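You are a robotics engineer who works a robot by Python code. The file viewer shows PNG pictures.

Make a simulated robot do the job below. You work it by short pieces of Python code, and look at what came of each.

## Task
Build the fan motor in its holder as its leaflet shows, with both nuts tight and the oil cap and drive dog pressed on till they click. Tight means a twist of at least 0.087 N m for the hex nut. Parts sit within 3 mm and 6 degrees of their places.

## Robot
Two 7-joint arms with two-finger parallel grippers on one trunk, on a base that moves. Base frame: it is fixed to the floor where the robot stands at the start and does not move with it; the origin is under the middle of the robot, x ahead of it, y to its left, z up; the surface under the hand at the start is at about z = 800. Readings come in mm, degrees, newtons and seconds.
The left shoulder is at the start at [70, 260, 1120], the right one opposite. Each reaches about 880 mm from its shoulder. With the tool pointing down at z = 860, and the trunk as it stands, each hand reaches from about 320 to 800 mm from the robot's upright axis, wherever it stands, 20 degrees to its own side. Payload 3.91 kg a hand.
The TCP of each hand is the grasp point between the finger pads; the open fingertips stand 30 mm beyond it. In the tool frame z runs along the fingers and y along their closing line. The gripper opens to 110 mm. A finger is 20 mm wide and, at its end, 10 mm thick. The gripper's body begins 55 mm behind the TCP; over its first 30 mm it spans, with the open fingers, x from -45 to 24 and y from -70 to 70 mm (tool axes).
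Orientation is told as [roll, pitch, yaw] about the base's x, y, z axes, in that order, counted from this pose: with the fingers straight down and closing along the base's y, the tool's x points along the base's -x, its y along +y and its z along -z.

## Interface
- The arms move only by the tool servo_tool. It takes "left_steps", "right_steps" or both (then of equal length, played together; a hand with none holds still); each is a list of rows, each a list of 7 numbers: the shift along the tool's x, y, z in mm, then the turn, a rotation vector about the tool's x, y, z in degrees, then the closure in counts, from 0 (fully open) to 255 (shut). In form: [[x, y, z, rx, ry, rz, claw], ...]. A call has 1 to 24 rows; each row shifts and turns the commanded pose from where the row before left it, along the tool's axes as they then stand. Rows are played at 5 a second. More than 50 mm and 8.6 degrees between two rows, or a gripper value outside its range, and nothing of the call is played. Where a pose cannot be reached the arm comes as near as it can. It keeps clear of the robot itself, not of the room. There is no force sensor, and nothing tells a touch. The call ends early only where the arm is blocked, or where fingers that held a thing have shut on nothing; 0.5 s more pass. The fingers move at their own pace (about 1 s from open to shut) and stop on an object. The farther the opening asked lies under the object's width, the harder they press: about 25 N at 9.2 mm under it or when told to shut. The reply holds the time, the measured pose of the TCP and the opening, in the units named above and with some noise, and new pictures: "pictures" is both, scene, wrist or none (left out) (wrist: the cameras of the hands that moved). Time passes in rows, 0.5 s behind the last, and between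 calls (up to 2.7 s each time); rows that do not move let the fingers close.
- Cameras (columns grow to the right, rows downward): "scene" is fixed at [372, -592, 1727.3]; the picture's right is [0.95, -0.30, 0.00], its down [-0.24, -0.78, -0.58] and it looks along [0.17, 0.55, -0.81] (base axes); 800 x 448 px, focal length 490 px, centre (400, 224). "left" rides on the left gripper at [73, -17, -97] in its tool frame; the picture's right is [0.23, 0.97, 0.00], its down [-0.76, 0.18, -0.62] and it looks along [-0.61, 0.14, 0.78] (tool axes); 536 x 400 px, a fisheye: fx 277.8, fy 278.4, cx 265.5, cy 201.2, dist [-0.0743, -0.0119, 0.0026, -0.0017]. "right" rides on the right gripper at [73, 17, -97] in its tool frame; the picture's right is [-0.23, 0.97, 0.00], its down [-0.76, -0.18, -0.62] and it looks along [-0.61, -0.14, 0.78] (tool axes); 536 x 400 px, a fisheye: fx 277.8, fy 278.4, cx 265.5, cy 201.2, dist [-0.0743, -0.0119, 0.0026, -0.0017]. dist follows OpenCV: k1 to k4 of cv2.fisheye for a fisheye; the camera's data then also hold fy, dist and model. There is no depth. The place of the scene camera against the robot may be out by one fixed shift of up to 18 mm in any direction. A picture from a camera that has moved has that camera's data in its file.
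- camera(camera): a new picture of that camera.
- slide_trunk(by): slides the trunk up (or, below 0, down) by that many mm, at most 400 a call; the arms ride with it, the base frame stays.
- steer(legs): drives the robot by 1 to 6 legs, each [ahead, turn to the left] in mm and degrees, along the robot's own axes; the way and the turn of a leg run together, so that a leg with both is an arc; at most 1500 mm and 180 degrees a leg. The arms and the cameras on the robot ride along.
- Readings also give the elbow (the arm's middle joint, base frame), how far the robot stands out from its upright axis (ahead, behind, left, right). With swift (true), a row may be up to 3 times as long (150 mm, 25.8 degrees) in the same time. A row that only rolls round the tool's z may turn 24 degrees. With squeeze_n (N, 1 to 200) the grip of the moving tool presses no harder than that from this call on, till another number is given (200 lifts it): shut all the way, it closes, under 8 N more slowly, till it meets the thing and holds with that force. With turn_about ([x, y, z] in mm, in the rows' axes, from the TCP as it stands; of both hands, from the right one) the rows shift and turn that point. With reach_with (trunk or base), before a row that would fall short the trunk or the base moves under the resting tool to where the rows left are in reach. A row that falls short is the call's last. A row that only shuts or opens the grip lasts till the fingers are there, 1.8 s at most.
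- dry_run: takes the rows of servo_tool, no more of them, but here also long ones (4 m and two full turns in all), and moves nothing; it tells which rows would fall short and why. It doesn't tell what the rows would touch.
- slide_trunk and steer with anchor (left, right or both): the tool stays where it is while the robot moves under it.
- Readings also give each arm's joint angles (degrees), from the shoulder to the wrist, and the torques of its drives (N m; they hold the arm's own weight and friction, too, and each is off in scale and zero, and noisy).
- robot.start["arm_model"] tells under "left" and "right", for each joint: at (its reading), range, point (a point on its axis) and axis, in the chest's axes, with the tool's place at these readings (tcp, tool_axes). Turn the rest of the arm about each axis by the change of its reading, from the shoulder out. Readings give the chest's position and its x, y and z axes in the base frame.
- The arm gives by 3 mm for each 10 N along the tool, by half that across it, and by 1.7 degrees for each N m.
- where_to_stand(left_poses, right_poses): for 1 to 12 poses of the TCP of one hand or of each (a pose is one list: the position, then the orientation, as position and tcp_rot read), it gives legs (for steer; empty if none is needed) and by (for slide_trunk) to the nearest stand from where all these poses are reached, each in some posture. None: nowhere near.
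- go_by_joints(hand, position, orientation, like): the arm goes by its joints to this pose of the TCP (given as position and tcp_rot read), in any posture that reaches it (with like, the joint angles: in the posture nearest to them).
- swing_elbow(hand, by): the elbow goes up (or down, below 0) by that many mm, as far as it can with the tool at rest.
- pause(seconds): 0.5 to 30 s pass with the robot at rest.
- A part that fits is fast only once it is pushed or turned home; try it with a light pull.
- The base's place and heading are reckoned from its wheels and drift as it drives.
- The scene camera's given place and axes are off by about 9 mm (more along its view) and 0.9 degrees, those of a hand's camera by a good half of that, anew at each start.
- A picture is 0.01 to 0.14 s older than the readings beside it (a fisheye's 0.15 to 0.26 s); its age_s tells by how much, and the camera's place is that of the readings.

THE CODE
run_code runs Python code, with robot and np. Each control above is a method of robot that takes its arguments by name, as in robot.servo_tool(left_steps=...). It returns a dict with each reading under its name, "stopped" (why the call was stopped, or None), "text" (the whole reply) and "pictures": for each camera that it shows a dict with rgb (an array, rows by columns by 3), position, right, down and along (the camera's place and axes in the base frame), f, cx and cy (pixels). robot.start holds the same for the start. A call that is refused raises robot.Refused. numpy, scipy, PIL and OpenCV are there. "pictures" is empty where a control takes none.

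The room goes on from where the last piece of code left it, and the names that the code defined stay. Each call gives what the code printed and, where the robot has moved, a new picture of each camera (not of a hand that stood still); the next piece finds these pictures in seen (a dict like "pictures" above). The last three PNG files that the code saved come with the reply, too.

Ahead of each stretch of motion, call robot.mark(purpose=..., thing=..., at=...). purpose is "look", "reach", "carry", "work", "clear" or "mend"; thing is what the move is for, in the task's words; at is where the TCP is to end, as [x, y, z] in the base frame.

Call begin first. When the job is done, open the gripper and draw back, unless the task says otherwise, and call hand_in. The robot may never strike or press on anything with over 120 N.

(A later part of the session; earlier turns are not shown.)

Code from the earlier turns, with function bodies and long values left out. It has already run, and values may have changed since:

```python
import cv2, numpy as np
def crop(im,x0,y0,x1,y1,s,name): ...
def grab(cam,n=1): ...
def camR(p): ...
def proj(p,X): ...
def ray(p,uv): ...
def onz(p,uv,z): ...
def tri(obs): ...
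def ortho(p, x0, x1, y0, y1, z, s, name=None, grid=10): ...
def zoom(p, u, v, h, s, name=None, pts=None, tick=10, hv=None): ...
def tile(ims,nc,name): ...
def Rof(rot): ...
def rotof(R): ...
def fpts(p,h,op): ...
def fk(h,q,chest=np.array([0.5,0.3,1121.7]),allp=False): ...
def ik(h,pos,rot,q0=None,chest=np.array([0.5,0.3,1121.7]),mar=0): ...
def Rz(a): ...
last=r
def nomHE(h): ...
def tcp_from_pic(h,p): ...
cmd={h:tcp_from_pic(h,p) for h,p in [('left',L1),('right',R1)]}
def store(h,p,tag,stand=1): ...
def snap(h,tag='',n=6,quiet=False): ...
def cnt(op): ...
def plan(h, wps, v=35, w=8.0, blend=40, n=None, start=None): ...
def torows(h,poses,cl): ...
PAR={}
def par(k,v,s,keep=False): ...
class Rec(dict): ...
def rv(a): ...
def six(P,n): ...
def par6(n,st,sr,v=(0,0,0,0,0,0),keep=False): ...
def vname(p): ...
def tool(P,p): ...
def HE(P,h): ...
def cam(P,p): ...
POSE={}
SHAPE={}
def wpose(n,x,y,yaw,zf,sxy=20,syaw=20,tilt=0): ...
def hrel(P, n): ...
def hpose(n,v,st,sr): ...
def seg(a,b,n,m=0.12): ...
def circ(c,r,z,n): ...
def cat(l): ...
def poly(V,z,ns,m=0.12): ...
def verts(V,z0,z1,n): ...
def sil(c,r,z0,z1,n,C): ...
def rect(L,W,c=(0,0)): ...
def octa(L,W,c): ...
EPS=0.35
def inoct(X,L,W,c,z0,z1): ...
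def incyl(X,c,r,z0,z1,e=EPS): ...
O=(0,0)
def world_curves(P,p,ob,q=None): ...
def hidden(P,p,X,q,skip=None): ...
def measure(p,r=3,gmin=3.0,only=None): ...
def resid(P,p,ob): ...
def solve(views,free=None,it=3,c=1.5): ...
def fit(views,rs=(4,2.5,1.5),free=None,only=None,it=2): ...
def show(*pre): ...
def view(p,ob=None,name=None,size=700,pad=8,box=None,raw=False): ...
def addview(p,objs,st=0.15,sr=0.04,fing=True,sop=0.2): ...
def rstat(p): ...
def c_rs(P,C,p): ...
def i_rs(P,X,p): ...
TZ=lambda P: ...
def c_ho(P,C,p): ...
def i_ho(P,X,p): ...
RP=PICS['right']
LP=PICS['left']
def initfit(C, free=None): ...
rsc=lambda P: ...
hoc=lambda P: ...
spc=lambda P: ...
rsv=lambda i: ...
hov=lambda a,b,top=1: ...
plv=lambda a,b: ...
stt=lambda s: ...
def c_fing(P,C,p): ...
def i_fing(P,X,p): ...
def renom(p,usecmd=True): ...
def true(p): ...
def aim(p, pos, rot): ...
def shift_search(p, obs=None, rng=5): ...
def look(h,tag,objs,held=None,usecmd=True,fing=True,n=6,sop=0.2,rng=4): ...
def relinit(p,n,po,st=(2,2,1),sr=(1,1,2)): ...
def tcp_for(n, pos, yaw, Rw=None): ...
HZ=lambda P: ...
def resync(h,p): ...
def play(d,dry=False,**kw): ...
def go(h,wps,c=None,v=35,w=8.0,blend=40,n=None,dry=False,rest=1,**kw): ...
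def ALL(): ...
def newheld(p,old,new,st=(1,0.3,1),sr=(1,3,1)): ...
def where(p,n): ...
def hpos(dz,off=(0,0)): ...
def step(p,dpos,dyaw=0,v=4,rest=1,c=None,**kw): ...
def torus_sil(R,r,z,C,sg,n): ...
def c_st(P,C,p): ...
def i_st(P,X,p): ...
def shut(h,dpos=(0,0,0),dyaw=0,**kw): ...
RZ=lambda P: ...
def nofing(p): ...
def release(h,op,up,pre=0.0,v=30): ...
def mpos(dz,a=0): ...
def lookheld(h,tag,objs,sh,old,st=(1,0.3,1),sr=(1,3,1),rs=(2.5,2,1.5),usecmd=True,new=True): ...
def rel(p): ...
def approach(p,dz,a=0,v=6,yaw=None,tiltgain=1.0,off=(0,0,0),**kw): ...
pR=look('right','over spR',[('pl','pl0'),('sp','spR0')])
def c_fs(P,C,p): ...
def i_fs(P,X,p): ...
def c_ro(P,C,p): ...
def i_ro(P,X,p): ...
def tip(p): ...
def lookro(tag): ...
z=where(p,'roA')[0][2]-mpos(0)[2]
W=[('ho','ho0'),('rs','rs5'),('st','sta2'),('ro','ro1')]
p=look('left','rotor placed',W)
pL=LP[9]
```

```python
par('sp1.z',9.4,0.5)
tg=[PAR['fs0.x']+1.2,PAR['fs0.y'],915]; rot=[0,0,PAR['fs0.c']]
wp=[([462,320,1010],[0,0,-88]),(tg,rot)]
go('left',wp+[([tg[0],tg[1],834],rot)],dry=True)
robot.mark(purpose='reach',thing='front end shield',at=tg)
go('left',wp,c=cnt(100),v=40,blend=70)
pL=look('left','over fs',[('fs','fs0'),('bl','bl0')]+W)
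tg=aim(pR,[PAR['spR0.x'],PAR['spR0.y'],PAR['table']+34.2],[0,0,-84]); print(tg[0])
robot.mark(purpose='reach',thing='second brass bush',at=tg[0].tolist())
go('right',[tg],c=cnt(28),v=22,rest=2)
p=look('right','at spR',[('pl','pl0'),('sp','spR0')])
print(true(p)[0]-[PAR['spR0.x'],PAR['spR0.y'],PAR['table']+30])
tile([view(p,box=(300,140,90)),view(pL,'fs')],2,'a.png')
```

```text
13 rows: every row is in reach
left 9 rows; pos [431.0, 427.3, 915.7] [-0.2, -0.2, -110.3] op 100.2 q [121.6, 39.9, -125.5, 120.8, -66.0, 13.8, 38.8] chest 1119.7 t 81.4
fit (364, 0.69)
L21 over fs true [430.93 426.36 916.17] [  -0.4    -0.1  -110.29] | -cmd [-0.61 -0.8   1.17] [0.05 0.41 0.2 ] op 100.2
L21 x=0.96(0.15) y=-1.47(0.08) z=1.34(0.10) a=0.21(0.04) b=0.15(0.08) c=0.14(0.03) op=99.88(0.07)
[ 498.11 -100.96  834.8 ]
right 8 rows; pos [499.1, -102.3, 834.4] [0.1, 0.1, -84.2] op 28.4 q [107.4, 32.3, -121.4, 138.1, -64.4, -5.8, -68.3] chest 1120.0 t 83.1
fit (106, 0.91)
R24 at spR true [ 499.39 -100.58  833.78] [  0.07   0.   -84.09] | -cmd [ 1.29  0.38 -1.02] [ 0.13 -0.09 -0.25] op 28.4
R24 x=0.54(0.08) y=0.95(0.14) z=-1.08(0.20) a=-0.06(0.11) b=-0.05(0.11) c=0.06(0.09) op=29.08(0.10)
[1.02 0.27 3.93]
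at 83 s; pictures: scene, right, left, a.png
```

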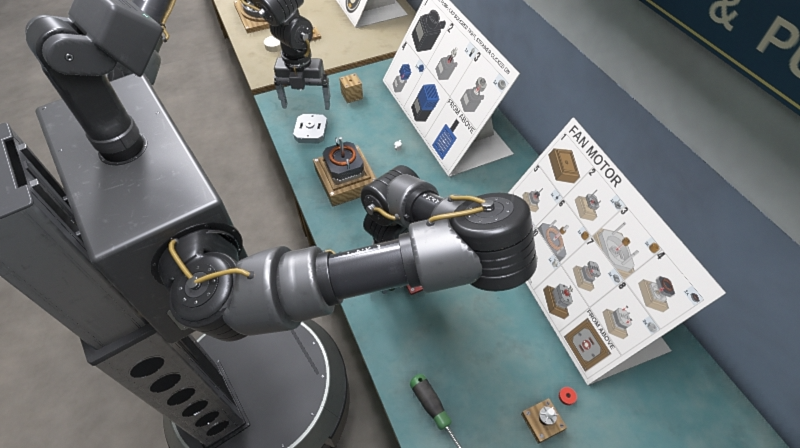

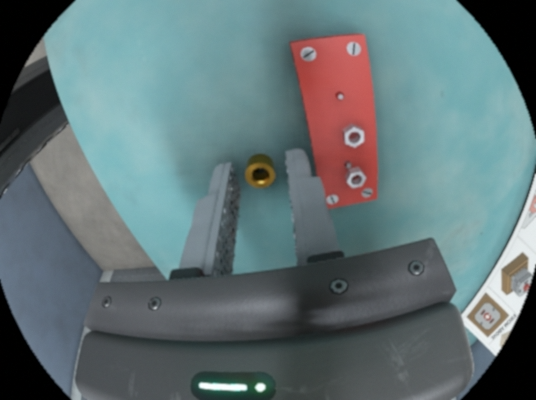

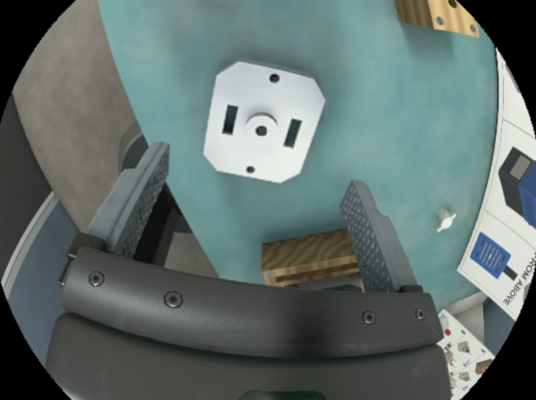

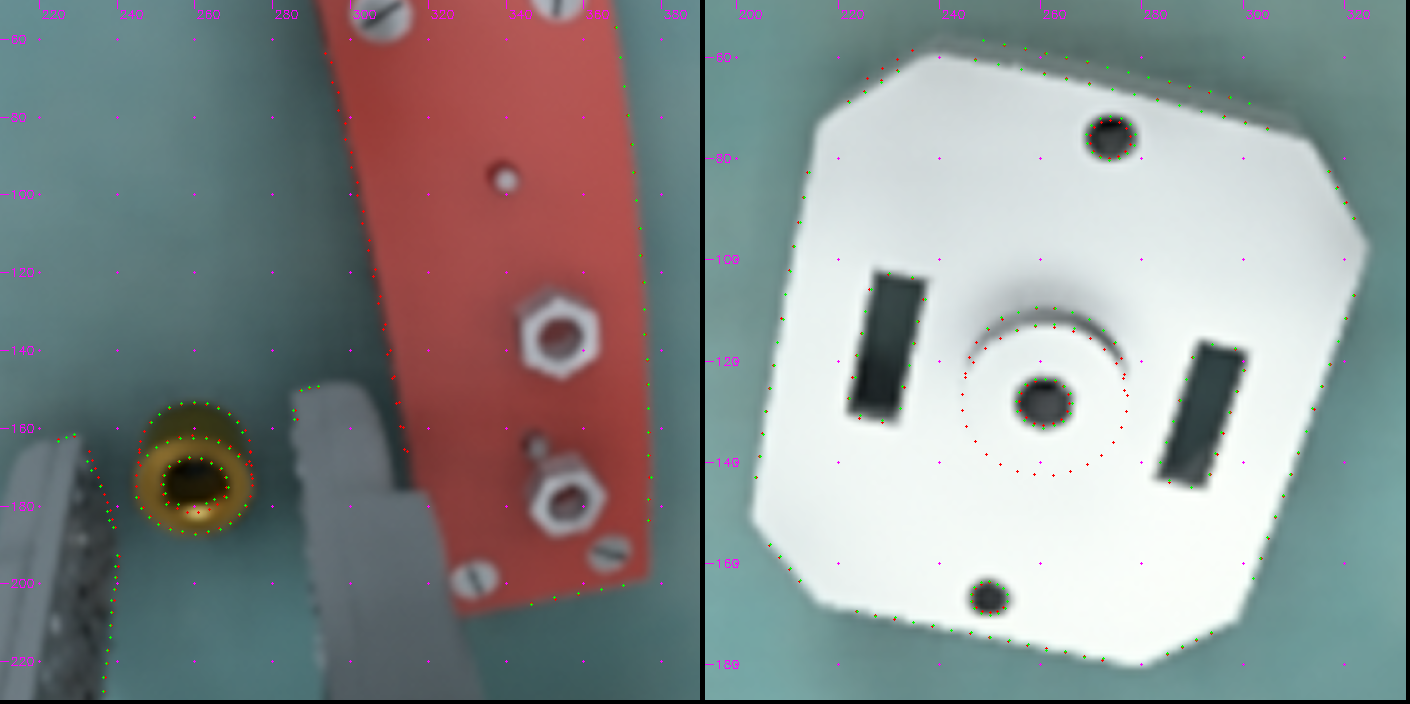

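```python
def armpts(h,rd=None):
    rd=rd or last; T,R,P,A=fk(h,rd[h+'_joint angles'],np.zeros(3),True); C=np.array(rd['chest axes']).T
    return np.vstack([P,T])@C.T+rd['chest position']
print(armpts('left'))
shut('right',[-0.55,-0.2,0.1])
assert 13<last['right_opening']<18
hpose('spB',[0,-0.45,-34,0,0,0],(2,0.3,0.7),(0.3,0.3,0))
def shaft_top(n='ro1'):
    t,R=POSE[n](PAR,None); return t+R@[0,0,PAR['RO.top']]
t=shaft_top()+[-0.8,0,34+16]; R=Rof([0,0,-84]); c0=cmd['right']
wp=[(c0[0]+[0,20,165],R),(t+[0,0,12],R),(t,R)]
go('right',wp,dry=True,blend=[110,20])
robot.mark(purpose='carry',thing='second brass bush',at=mpos(49+34).tolist())
go('right',wp,blend=[110,20],v=40,rest=2)
p=lookheld('right','spR over shaft',W,'sp','spB',st=(2,0.5,0.5),sr=(0.3,0.3,0))
fit([p,LP[20],LP[21]],(2,1.5),free=lambda k:k.startswith((vname(p)+'.','L20.','L21.','rs5.','sta2.','ro1.'))); show('rs5','sta2','ro1',vname(p)); rstat(p)
print(shaft_top(),where(p,p['held'])[0]-shaft_top())
view(p,'st','a.png',1100)
```

```text
[[  91.01  211.12 1120.1 ]
 [  69.79  280.24 1120.11]
 [ 119.49  371.56 1165.83]
 [ 263.29  572.74 1265.61]
 [ 416.37  417.18 1180.77]
 [ 431.8   426.49 1105.29]
 [ 431.62  426.46 1050.29]
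 [ 431.14  426.43  915.29]]
right 2 rows; pos [498.0, -101.8, 834.4] [0.1, 0.1, -84.2] op 14.8 q [107.4, 32.3, -121.4, 138.4, -64.4, -5.9, -68.0] chest 1120.0 t 83.8
16 rows: every row is in reach
right 16 rows; pos [478.8, 224.7, 995.2] [0.1, 0.2, -84.2] op 14.8 q [124.0, -12.7, -107.7, 88.8, -64.5, 33.6, -64.8] chest 1120.0 t 87.1
fit (198, 0.55)
R25 spR over shaft true [479.72 224.47 994.96] [  0.07   0.   -84.23] | -cmd [2.02 0.22 1.27] [ 0.01 -0.07 -0.23] op 14.8
R25 x=0.58(0.15) y=-0.40(0.20) z=0.69(0.19) a=-0.13(0.08) b=-0.09(0.06) c=-0.01(0.06) op=14.80(0.00)
fit (231, 0.63)
sp_R25 x=-0.21(0.30) y=0.14(0.13) z=-34.18(0.45) a=-0.02(0.30) b=0.09(0.29) c=0.00(0.00)
R25 x=0.61(0.15) y=-0.37(0.20) z=0.69(0.19) a=-0.13(0.08) b=-0.08(0.06) c=-0.01(0.06) op=14.80(0.00)
R25 part vs motor [  2.16   0.72 121.1 ] [ 0.09 -0.03 -0.05] tq [21.24, 7.84, 4.47, -4.2, 0.52, -0.32, 0.0]
fit (866, 0.64)
rs5 x=477.73(0.16) y=223.77(0.18) c=-84.20(0.18)
sta2 x=478.28(0.09) y=224.94(0.12) c=-83.90(0.17)
ro1 x=478.74(0.20) y=224.79(0.26) c=0.00(0.00) a=0.56(0.27) b=-0.11(0.21) z=19.33(0.56)
R25 x=0.68(0.24) y=-0.43(0.24) z=0.69(0.20) a=-0.12(0.09) b=-0.06(0.09) c=-0.02(0.06) op=14.80(0.00)
R25 ('ho', 'ho0') top:44 0.08/0.16 ver:10 -0.02/0.39 rim:3 0.06/0.19 out:14 -0.16/0.20 scr:32 -0.11/0.13
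R25 ('rs', 'rs5') stop:6 0.52/0.52
R25 ('st', 'sta2') top:50 -0.07/0.17 holes:5 -0.20/0.30
R25 ('ro', 'ro1') shaft:25 0.24/0.86 foot:6 0.50/0.50 tip:4 1.14/1.14
R25 ('sp', 'sp_R25') top:15 0.21/0.21 hole:10 -0.04/0.43 bot:5 -0.10/0.27
[478.58 223.96 943.85] [ 1.37  0.71 16.94]
at 87 s; pictures: scene, right, a.png
```

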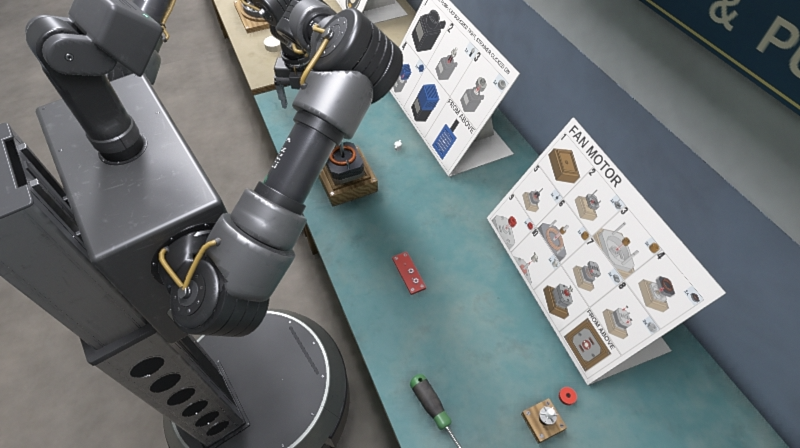

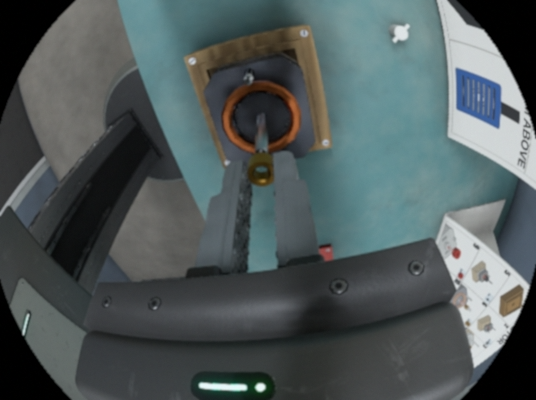

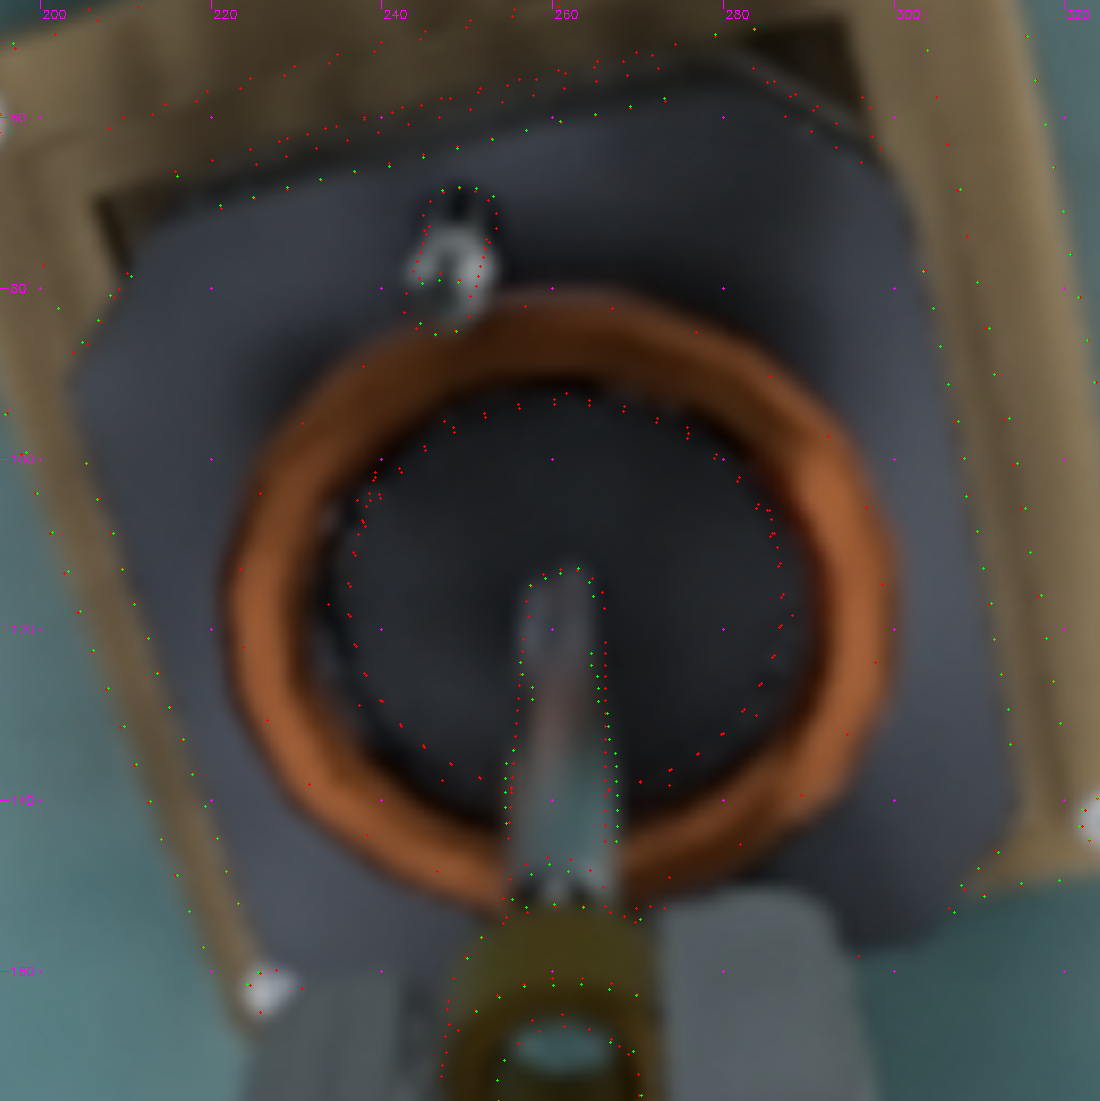

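```python
d=shaft_top()-where(p,p['held'])[0]
step(p,d+[0,0,2.0],v=6,rest=2)
p=lookheld('right','spR near shaft',W,'sp',p['held'],new=False)
fit([p,RP[25],LP[20],LP[21]],(1.5,),free=lambda k:k.startswith((vname(p)+'.','R25.','L20.','L21.','rs5.','sta2.','ro1.','sp_R25.'))); show('ro1','sp_R25',vname(p)); rstat(p)
print(shaft_top(),where(p,p['held'])[0]-shaft_top())
def bright(p,g=1.8):
    q=dict(p); q['rgb']=(255*(p['rgb']/255.)**(1/g)).astype(np.uint8); return q
tile([view(bright(p),box=(261,155,45)),view(bright(p),box=(261,155,45),raw=True)],2,'a.png')
```

```text
right 7 rows; pos [476.4, 224.4, 979.8] [0.0, 0.0, -84.2] op 14.8 q [122.5, -12.8, -108.1, 90.0, -63.9, 31.5, -63.7] chest 1120.0 t 88.6
fit (190, 0.62)
R26 spR near shaft true [477.74 223.68 979.59] [  0.19  -0.   -84.21] | -cmd [1.42 0.13 0.84] [ 0.02 -0.19 -0.21] op 14.8
R26 x=0.85(0.11) y=-0.72(0.18) z=-0.07(0.17) a=-0.01(0.08) b=-0.25(0.05) c=-0.04(0.06) op=14.80(0.00)
fit (222, 0.7)
sp_R25 x=-0.21(0.30) y=0.14(0.13) z=-34.18(0.45) a=-0.02(0.30) b=0.09(0.29) c=0.00(0.00)
R26 x=0.80(0.11) y=-0.75(0.18) z=-0.09(0.17) a=-0.00(0.08) b=-0.26(0.05) c=-0.04(0.06) op=14.80(0.00)
R26 part vs motor [  0.2    0.12 105.69] [ 0.12 -0.18 -0.02] tq [21.71, 7.63, 4.52, -4.12, 0.39, -0.21, -0.05]
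fit (1085, 0.64)
ro1 x=478.81(0.18) y=224.67(0.23) c=0.00(0.00) a=0.62(0.24) b=0.01(0.18) z=18.67(0.45)
sp_R25 x=-0.16(0.26) y=0.13(0.11) z=-34.25(0.41) a=-0.03(0.29) b=0.21(0.29) c=0.00(0.00)
R26 x=1.02(0.19) y=-0.70(0.21) z=-0.07(0.17) a=-0.02(0.09) b=-0.18(0.08) c=-0.04(0.06) op=14.80(0.00)
R26 ('ho', 'ho0') top:43 0.03/0.11 ver:10 0.05/0.44 rim:3 0.05/0.05 out:12 -0.45/0.45 scr:30 -0.07/0.14
R26 ('rs', 'rs5') stop:7 0.52/0.53
R26 ('st', 'sta2') top:50 -0.09/0.18 holes:4 -0.55/0.55
R26 ('ro', 'ro1') shaft:26 0.09/0.36 foot:6 0.34/0.42
R26 ('sp', 'sp_R25') top:14 0.25/0.27 hole:10 -0.13/0.72 bot:7 -0.04/0.20
[478.82 223.75 943.19] [-0.72  0.12  2.15]
at 89 s; pictures: scene, right, a.png
```

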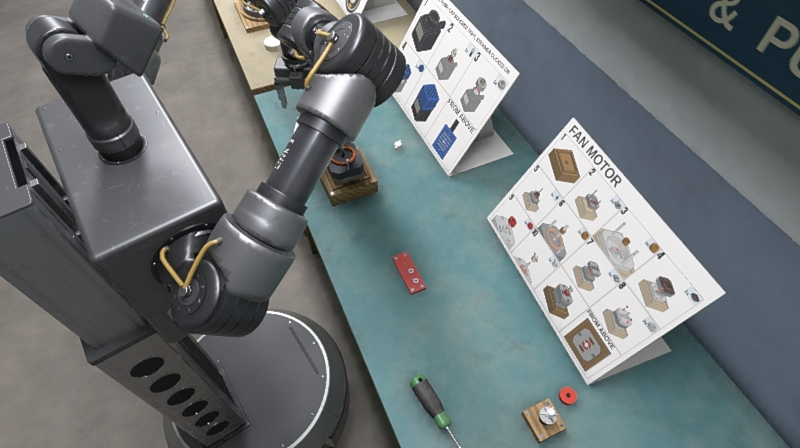

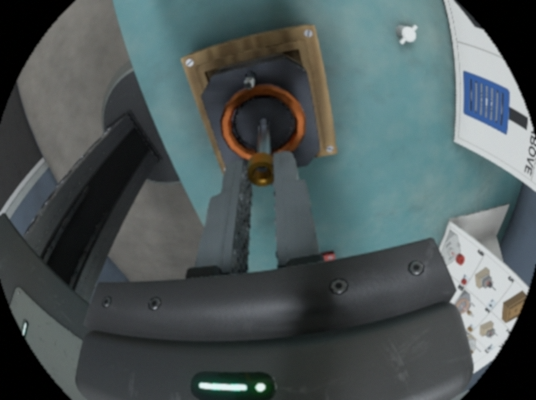

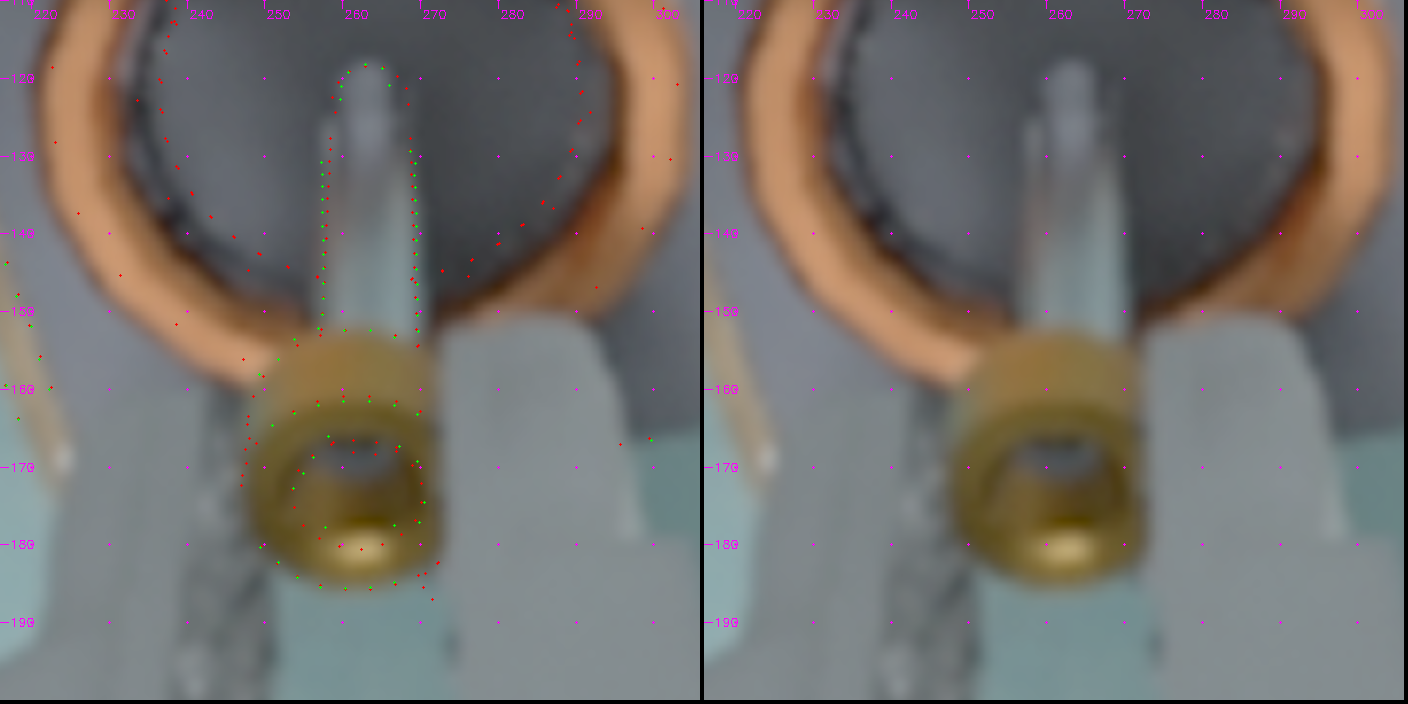

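```python
c0=cmd['right']; a=c0[0]+[0.8,-0.05,0]
play({'right':([(a+[0,0,-z],c0[1]) for z in (0.3,1.5,3.5,5.5,7,7.5,7.5)],None)})
p=lookheld('right','spR on shaft',W,'sp',p['held'],st=(1,0.3,1),sr=(0.3,3,0))
print(where(p,p['held'])[0]-shaft_top())
tile([view(bright(p),box=(261,155,45)),view(bright(p),box=(261,155,45),raw=True)],2,'a.png')
```

```text
right 7 rows; pos [478.1, 222.7, 971.9] [-0.1, 0.1, -84.1] op 14.8 q [121.6, -12.9, -108.5, 90.1, -63.6, 30.6, -63.6] chest 1120.0 t 90.1
fit (195, 0.61)
R27 spR on shaft true [478.37 223.82 971.84] [  0.07   0.03 -84.19] | -cmd [1.24 0.33 0.58] [ 0.03 -0.07 -0.19] op 14.8
R27 x=0.40(0.11) y=0.38(0.15) z=-0.15(0.16) a=-0.04(0.07) b=-0.10(0.05) c=-0.10(0.05) op=14.80(0.00)
fit (228, 0.6)
sp_R27 x=-0.68(0.43) y=-0.15(0.15) z=-34.10(0.63) a=0.03(0.29) b=2.67(0.89) c=0.00(0.00)
R27 x=0.42(0.11) y=0.39(0.15) z=-0.15(0.16) a=-0.04(0.07) b=-0.09(0.05) c=-0.10(0.05) op=14.80(0.00)
R27 part vs motor [ 0.47  0.74 98.05] [ 2.69  0.18 -0.01] tq [21.95, 6.8, 4.52, -4.18, 0.45, -0.17, -0.02]
[-0.62  0.76 -5.45]
at 90 s; pictures: scene, right, a.png
```

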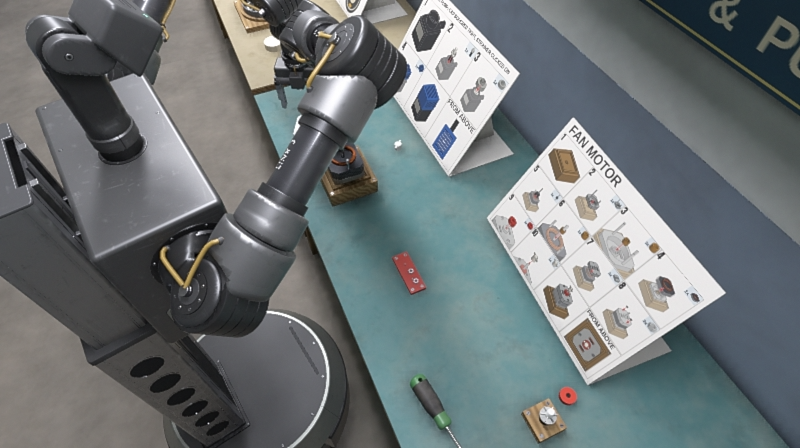

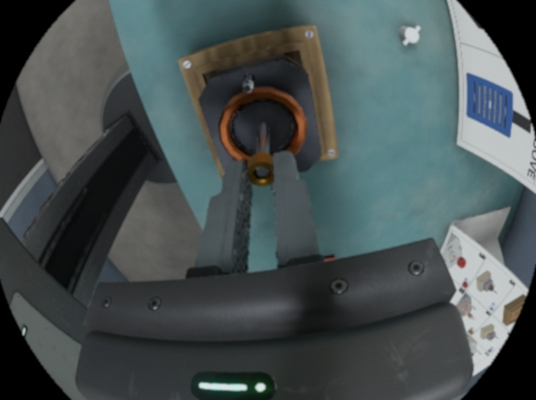

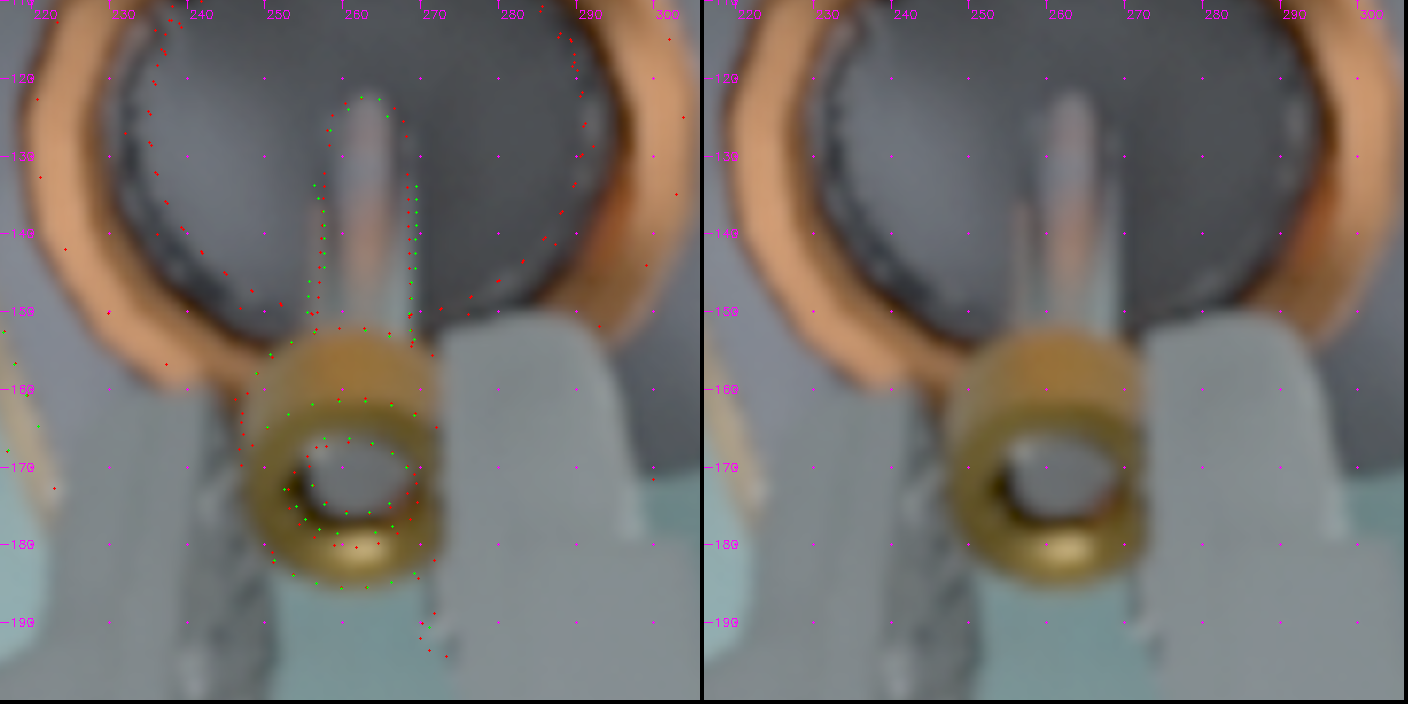

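```python
step(p,[0.3,0.6,-49.0],v=9,rest=1)
p=lookheld('right','spR low',W,'sp','sp_R25',new=False)
tile([view(bright(p),box=(261,175,70),raw=True)],1,'a.png')
```

```text
right 9 rows; pos [478.0, 224.7, 923.9] [-0.1, 0.1, -84.1] op 14.8 q [116.3, -14.0, -111.1, 90.7, -61.8, 25.1, -62.6] chest 1120.0 t 92.0
fit (202, 0.64)
R28 spR low true [478.68 224.91 924.26] [ -0.04  -0.1  -84.16] | -cmd [1.26 0.81 2.  ] [-0.1   0.03 -0.16] op 14.8
R28 x=0.70(0.05) y=0.28(0.09) z=0.91(0.14) a=-0.16(0.07) b=-0.05(0.04) c=-0.03(0.05) op=14.80(0.00)
fit (221, 0.71)
sp_R25 x=-0.16(0.26) y=0.13(0.11) z=-34.25(0.41) a=-0.03(0.29) b=0.21(0.29) c=0.00(0.00)
R28 x=0.70(0.05) y=0.27(0.09) z=0.90(0.14) a=-0.15(0.07) b=-0.06(0.04) c=-0.03(0.05) op=14.80(0.00)
R28 part vs motor [ 1.05  1.24 50.29] [0.11 0.08 0.02] tq [22.42, 6.11, 4.95, -3.42, 0.59, -0.29, -0.01]
at 92 s; pictures: scene, right, a.png
```

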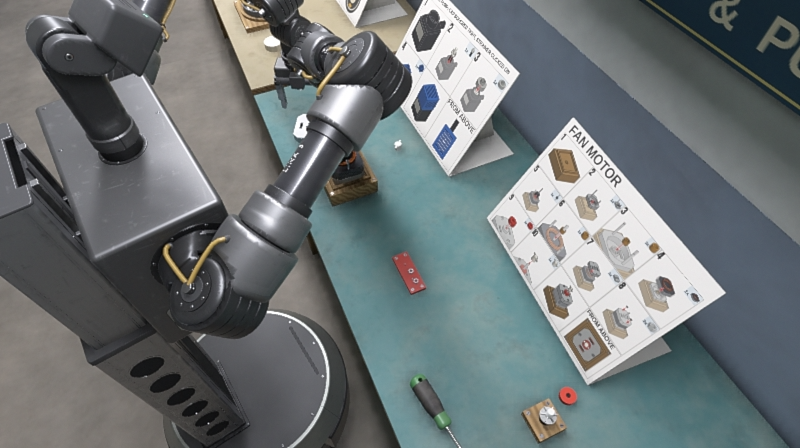

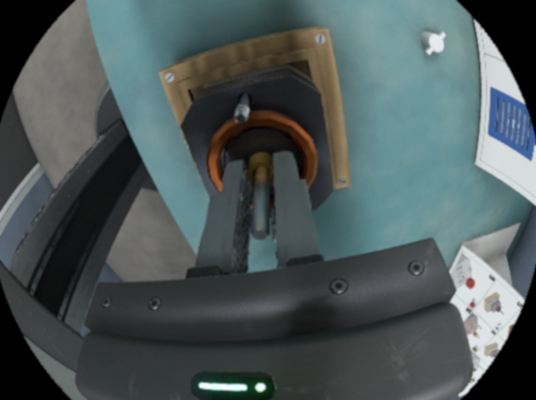

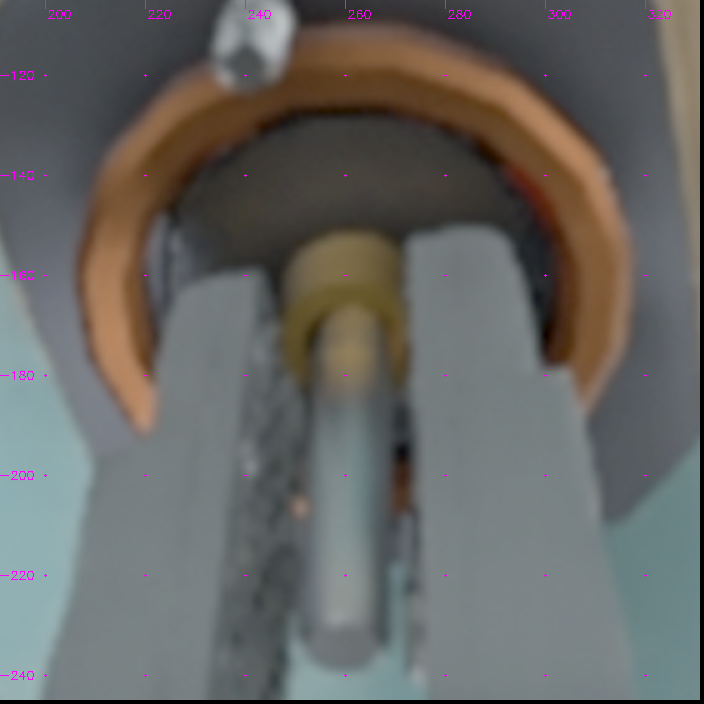

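```python
robot.mark(purpose='clear',thing='second brass bush',at=(cmd['right'][0]+[0,0,66]).tolist())
release('right',22,66,pre=-0.8)
wpose('rs6',PAR['rs5.x'],PAR['rs5.y'],PAR['rs5.c'],RZ,sxy=0.5,syaw=0.5)
wpose('sta3',PAR['sta2.x'],PAR['sta2.y'],PAR['sta2.c'],lambda P:RZ(P)+P['RS.H']+P['sta1.z'],sxy=0.5,syaw=0.5)
wpose('ro2',478.6,224.5,0,lambda P:RZ(P)+P['ro1.z'],sxy=0.7,syaw=0,tilt=1.0)
wpose('sp3',478.6,224.5,0,lambda P:RZ(P)+P['sp3.z'],sxy=0.5,syaw=0); par('sp3.z',44.7,2)
W=[('ho','ho0'),('rs','rs6'),('st','sta3'),('ro','ro2'),('sp','sp3')]; RSN='rs6'
p=look('right','spR placed',W)
fit([p],(3,2,1.5),free=lambda k:k.startswith((vname(p)+'.','rs6.','sta3.','ro2.','sp3.'))); show('rs6','sta3','ro2','sp3',vname(p))
# nuts
for k,v,s in [('af',11,1.5),('H',6,2),('h',3,0.7)]: par('NU.'+k,v,s)
def hexa(af): a=np.radians(np.arange(6)*60); return af/np.sqrt(3)*np.c_[np.cos(a),np.sin(a)]
def i_nu(P,X,p):
    ok=(X[...,2]>EPS)&(X[...,2]<P['NU.H']-EPS)&~incyl(X,O,P['NU.h'],-9,99,-EPS)
    for a in np.radians([30,90,150]): ok&=np.abs(X[...,0]*np.cos(a)+X[...,1]*np.sin(a))<P['NU.af']/2-EPS
    return ok
SHAPE['nu']=(lambda P,C,p:dict(top=poly(hexa(P['NU.af']),P['NU.H'],4),bot=poly(hexa(P['NU.af']),0,4),ver=verts(hexa(P['NU.af']),0,P['NU.H'],2),hole=circ(O,P['NU.h'],P['NU.H'],14)),i_nu)
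q=cam(PAR,RP[24]); PZ=lambda P:P['table']+P['PL.H']
for n,c,v in [('nu1',(354,136.5),(353.8,147.3)),('nu2',(356,178.8),(365.7,178))]:
    a=onz(q,np.array(c),PZ(PAR)+6); b=onz(q,np.array(v),PZ(PAR)+6); print(a,np.linalg.norm(a-b))
    wpose(n,a[0],a[1],np.degrees(np.arctan2(*(b-a)[1::-1])),PZ)
NV=[RP[i] for i in (2,4,7,8,14,23,24)]
for r_ in NV: r_['objs']+=[('nu','nu1'),('nu','nu2')]
fit(NV,(2.5,2,1.5),free=lambda k:k.startswith(('nu1.','nu2.','NU.'))); show('nu1','nu2','NU','PL','pl0')
for u,u2 in [((339.8,96.2),(309.8+10-0.5,68)),((347.8,165),(326,117))]: print('pin',onz(q,np.array(u),PZ(PAR)+3))
tile([view(bright(p),'st',raw=True),view(RP[24],'nu'),view(RP[23],'nu'),view(RP[4],'nu')],2,'a.png')
```

```text
right 8 rows; pos [477.6, 223.7, 988.7] [-0.1, 0.1, -84.1] op 22.1 q [123.8, -12.8, -108.2, 89.5, -63.6, 33.1, -64.0] chest 1120.2 t 94.2
fit (263, 0.68)
R29 spR placed true [477.74 224.17 986.83] [  0.24  -0.03 -84.18] | -cmd [ 0.31  0.08 -1.42] [-0.01 -0.25 -0.18] op 22.1
R29 x=-0.35(0.11) y=0.38(0.17) z=-2.07(0.17) a=-0.03(0.07) b=-0.30(0.05) c=-0.06(0.06) op=22.91(0.09)
fit (266, 0.57)
rs6 x=477.52(0.21) y=223.60(0.20) c=-84.32(0.23)
sta3 x=478.24(0.12) y=225.13(0.15) c=-84.06(0.22)
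ro2 x=479.47(0.36) y=224.28(0.62) c=0.00(0.00) a=0.44(0.46) b=-0.24(0.33)
sp3 x=479.04(0.27) y=224.47(0.41) c=0.00(0.00) z=44.97(1.16)
R29 x=0.23(0.26) y=0.25(0.25) z=-2.05(0.17) a=0.02(0.09) b=-0.09(0.10) c=-0.08(0.06) op=22.93(0.09)
[548.33 -80.65 812.77] 6.19460841816616
[ 550.76 -106.63  812.77] 5.805728904153339
fit (1965, 0.56)
nu1 x=548.70(0.08) y=-81.68(0.10) c=-87.24(2.82)
nu2 x=551.22(0.10) y=-107.96(0.12) c=11.10(1.77)
NU af=10.36(0.11) H=4.84(0.18) h=3.00(0.07)
PL L=100.27(0.14) W=36.17(0.10) H=6.92(0.06)
pl0 x=544.31(0.20) y=-80.00(0.22) c=-83.43(0.08)
pin [541.81 -59.89 809.77]
pin [546.38 -99.19 809.77]
at 94 s; pictures: scene, right, a.png
```

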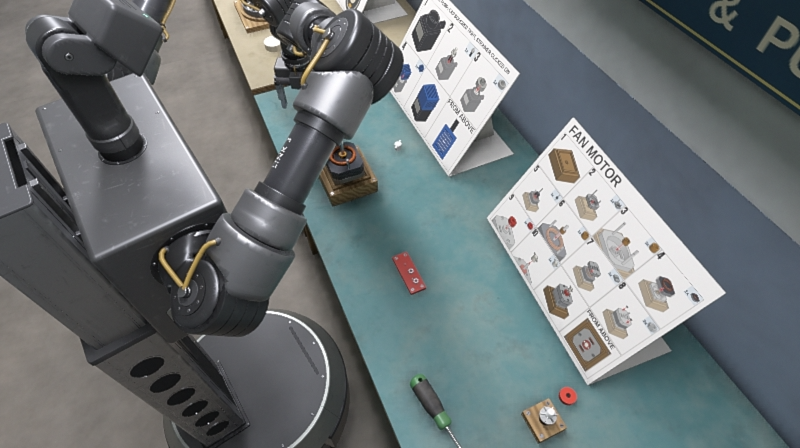

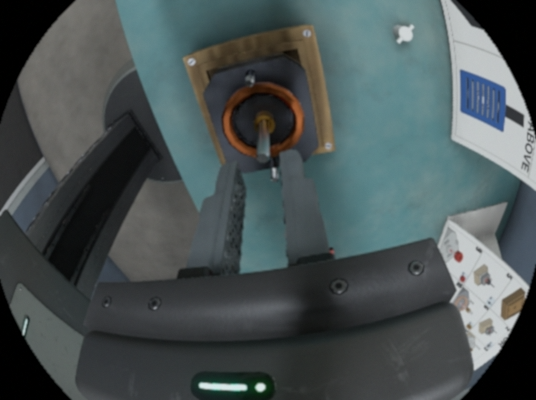

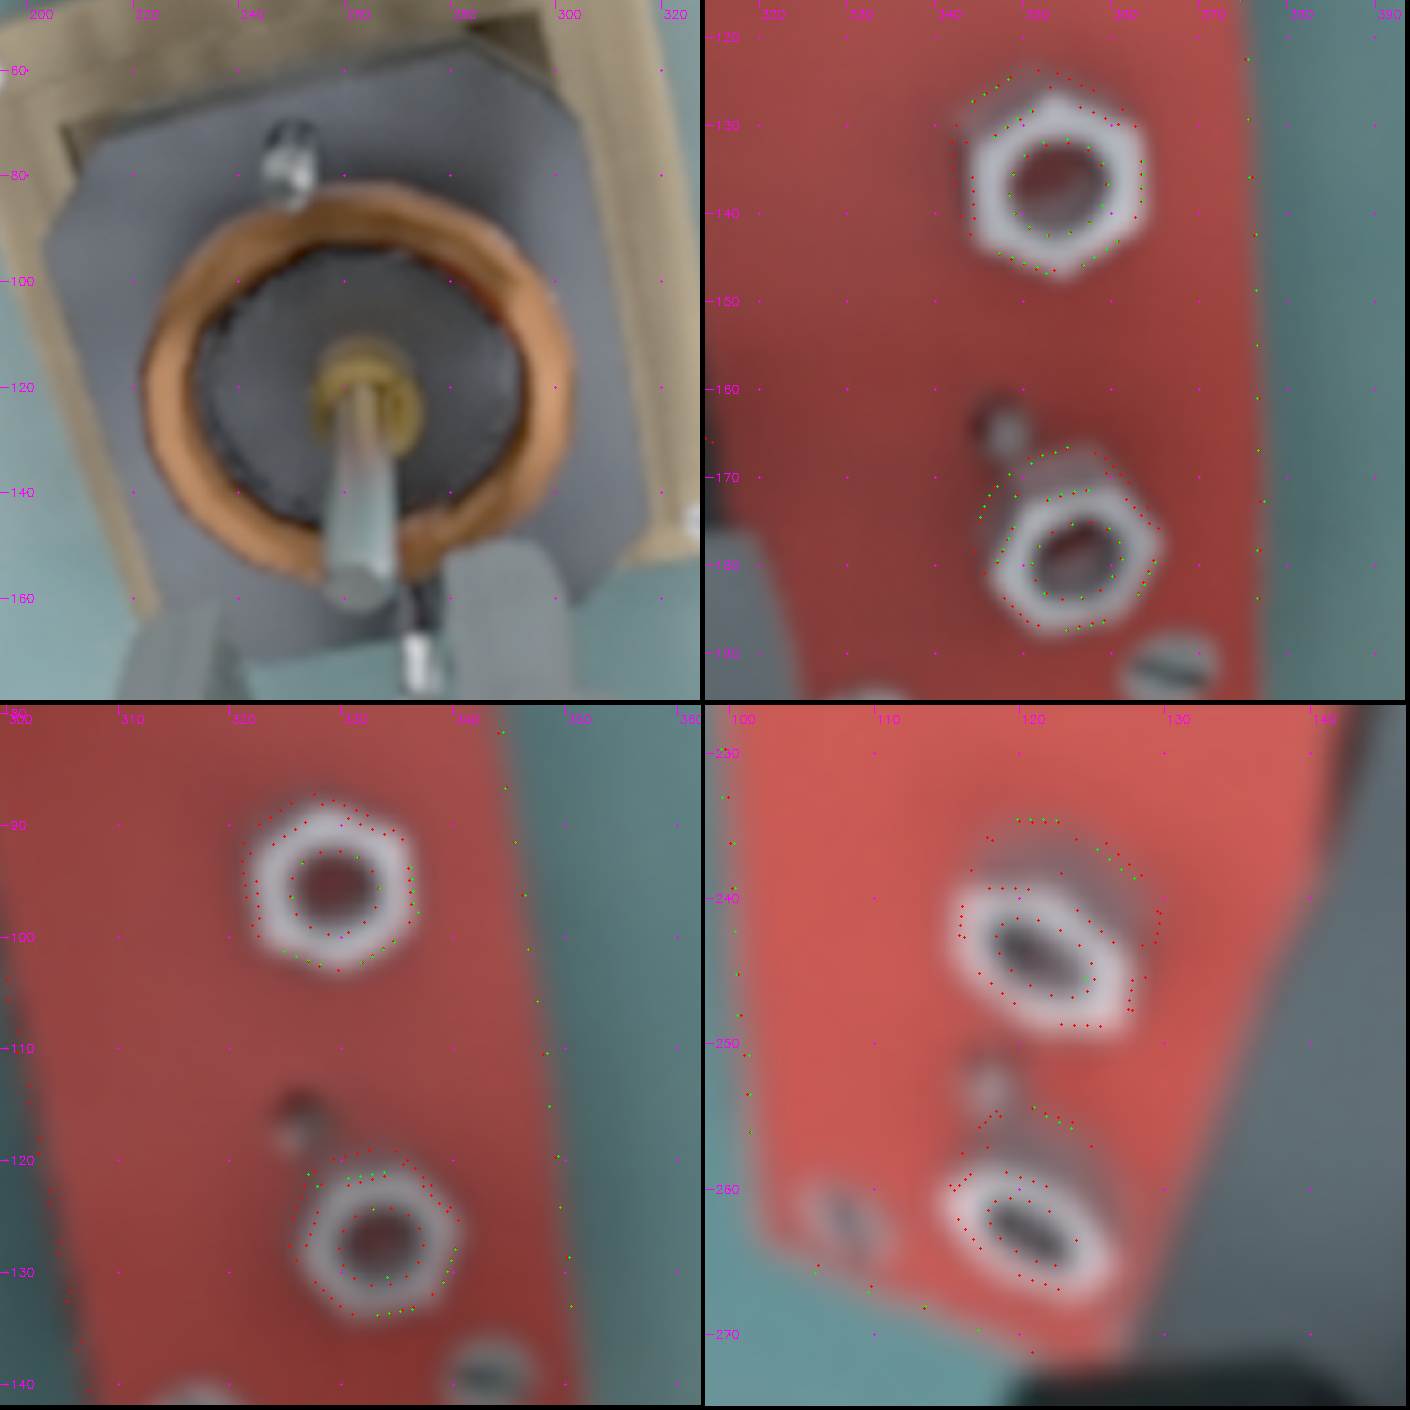

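```python
tg=[PAR['nu1.x']-1.2,PAR['nu1.y']-0.3,880]
robot.mark(purpose='reach',thing='first hex nut',at=tg)
go('right',[([500,110,1000],[0,0,-85]),(tg,[0,0,-87])],c=cnt(24),v=42,blend=80)
WN=[('pl','pl0'),('nu','nu1'),('nu','nu2')]
pR=look('right','over nut1',WN)
fit([pL,LP[9],LP[10],LP[12]],(1.5,),free=lambda k:k.startswith(('L21.','fs0.','FS.'))); show('fs0','FS')
tg=aim(pL,[PAR['fs0.x'],PAR['fs0.y'],PAR['table']+33.5],[0,0,PAR['fs0.c']]); tg[0][2]=833.8; print(tg[0],rotof(tg[1]))
robot.mark(purpose='reach',thing='front end shield',at=tg[0].tolist())
go('left',[tg],c=cnt(95),v=24,rest=2)
p=look('left','at fs',[('fs','fs0'),('ho','ho0'),('bl','bl0')])
t,R=true(p); print(t-[PAR['fs0.x'],PAR['fs0.y'],PAR['table']+30],rotof(R),PAR['fs0.c']); rstat(p)
view(p,'fs','a.png',900)
```

```text
right 12 rows; pos [548.3, -82.6, 880.0] [0.0, 0.4, -87.0] op 25.0 q [115.4, 31.8, -122.2, 129.1, -62.5, 5.5, -73.4] chest 1120.0 t 96.8
fit (108, 0.52)
R30 over nut1 true [547.75 -80.1  879.42] [  0.04   0.42 -86.91] | -cmd [ 0.26  1.88 -0.58] [ 0.42 -0.01  0.09] op 25.0
R30 x=0.16(0.18) y=2.27(0.29) z=-0.52(0.46) a=0.04(0.11) b=0.01(0.12) c=0.00(0.09) op=25.72(0.09)
fit (1836, 0.56)
fs0 x=430.40(0.05) y=427.26(0.09) c=-110.57(0.07)
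FS L=92.05(0.07) W=79.95(0.07) c=13.12(0.08) H=19.81(0.13) br=11.87(0.07) bz=27.85(0.15) hr=3.82(0.05) sh=3.03(0.04)
[430.99 427.96 833.8 ] [   0.36    0.13 -110.74]
left 8 rows; pos [430.3, 427.7, 834.0] [0.3, -0.1, -110.8] op 95.0 q [108.6, 40.6, -124.3, 118.5, -64.0, 2.2, 36.3] chest 1120.1 t 98.7
fit (253, 0.79)
L22 at fs true [430.97 428.16 834.06] [   0.25   -0.1  -110.86] | -cmd [-0.02  0.2   0.26] [-0.18  0.18 -0.12] op 95.0
L22 x=1.50(0.04) y=-0.09(0.05) z=-0.14(0.07) a=0.10(0.07) b=0.05(0.08) c=-0.02(0.07) op=94.93(0.08)
[0.58 0.89 4.21] [   0.25   -0.1  -110.86] -110.56569179735718
L22 ('fs', 'fs0') top:67 0.04/0.14 bot:17 0.01/0.13 boss:21 -0.11/0.27 bossb:13 -0.14/0.21 hole:16 -0.62/0.62 slot:32 0.08/0.16 holes:28 -0.33/0.37
L22 ('bl', 'bl0') bot:2 0.50/0.50 ver:1 0.67/0.67
L22 ('fing', 'tool') tipm:10 -0.28/0.51 farm:20 -0.28/0.33 endm:3 0.30/0.30 farp:20 -0.25/0.25 endp:3 -0.03/0.10
at 99 s; pictures: scene, right, left, a.png
```

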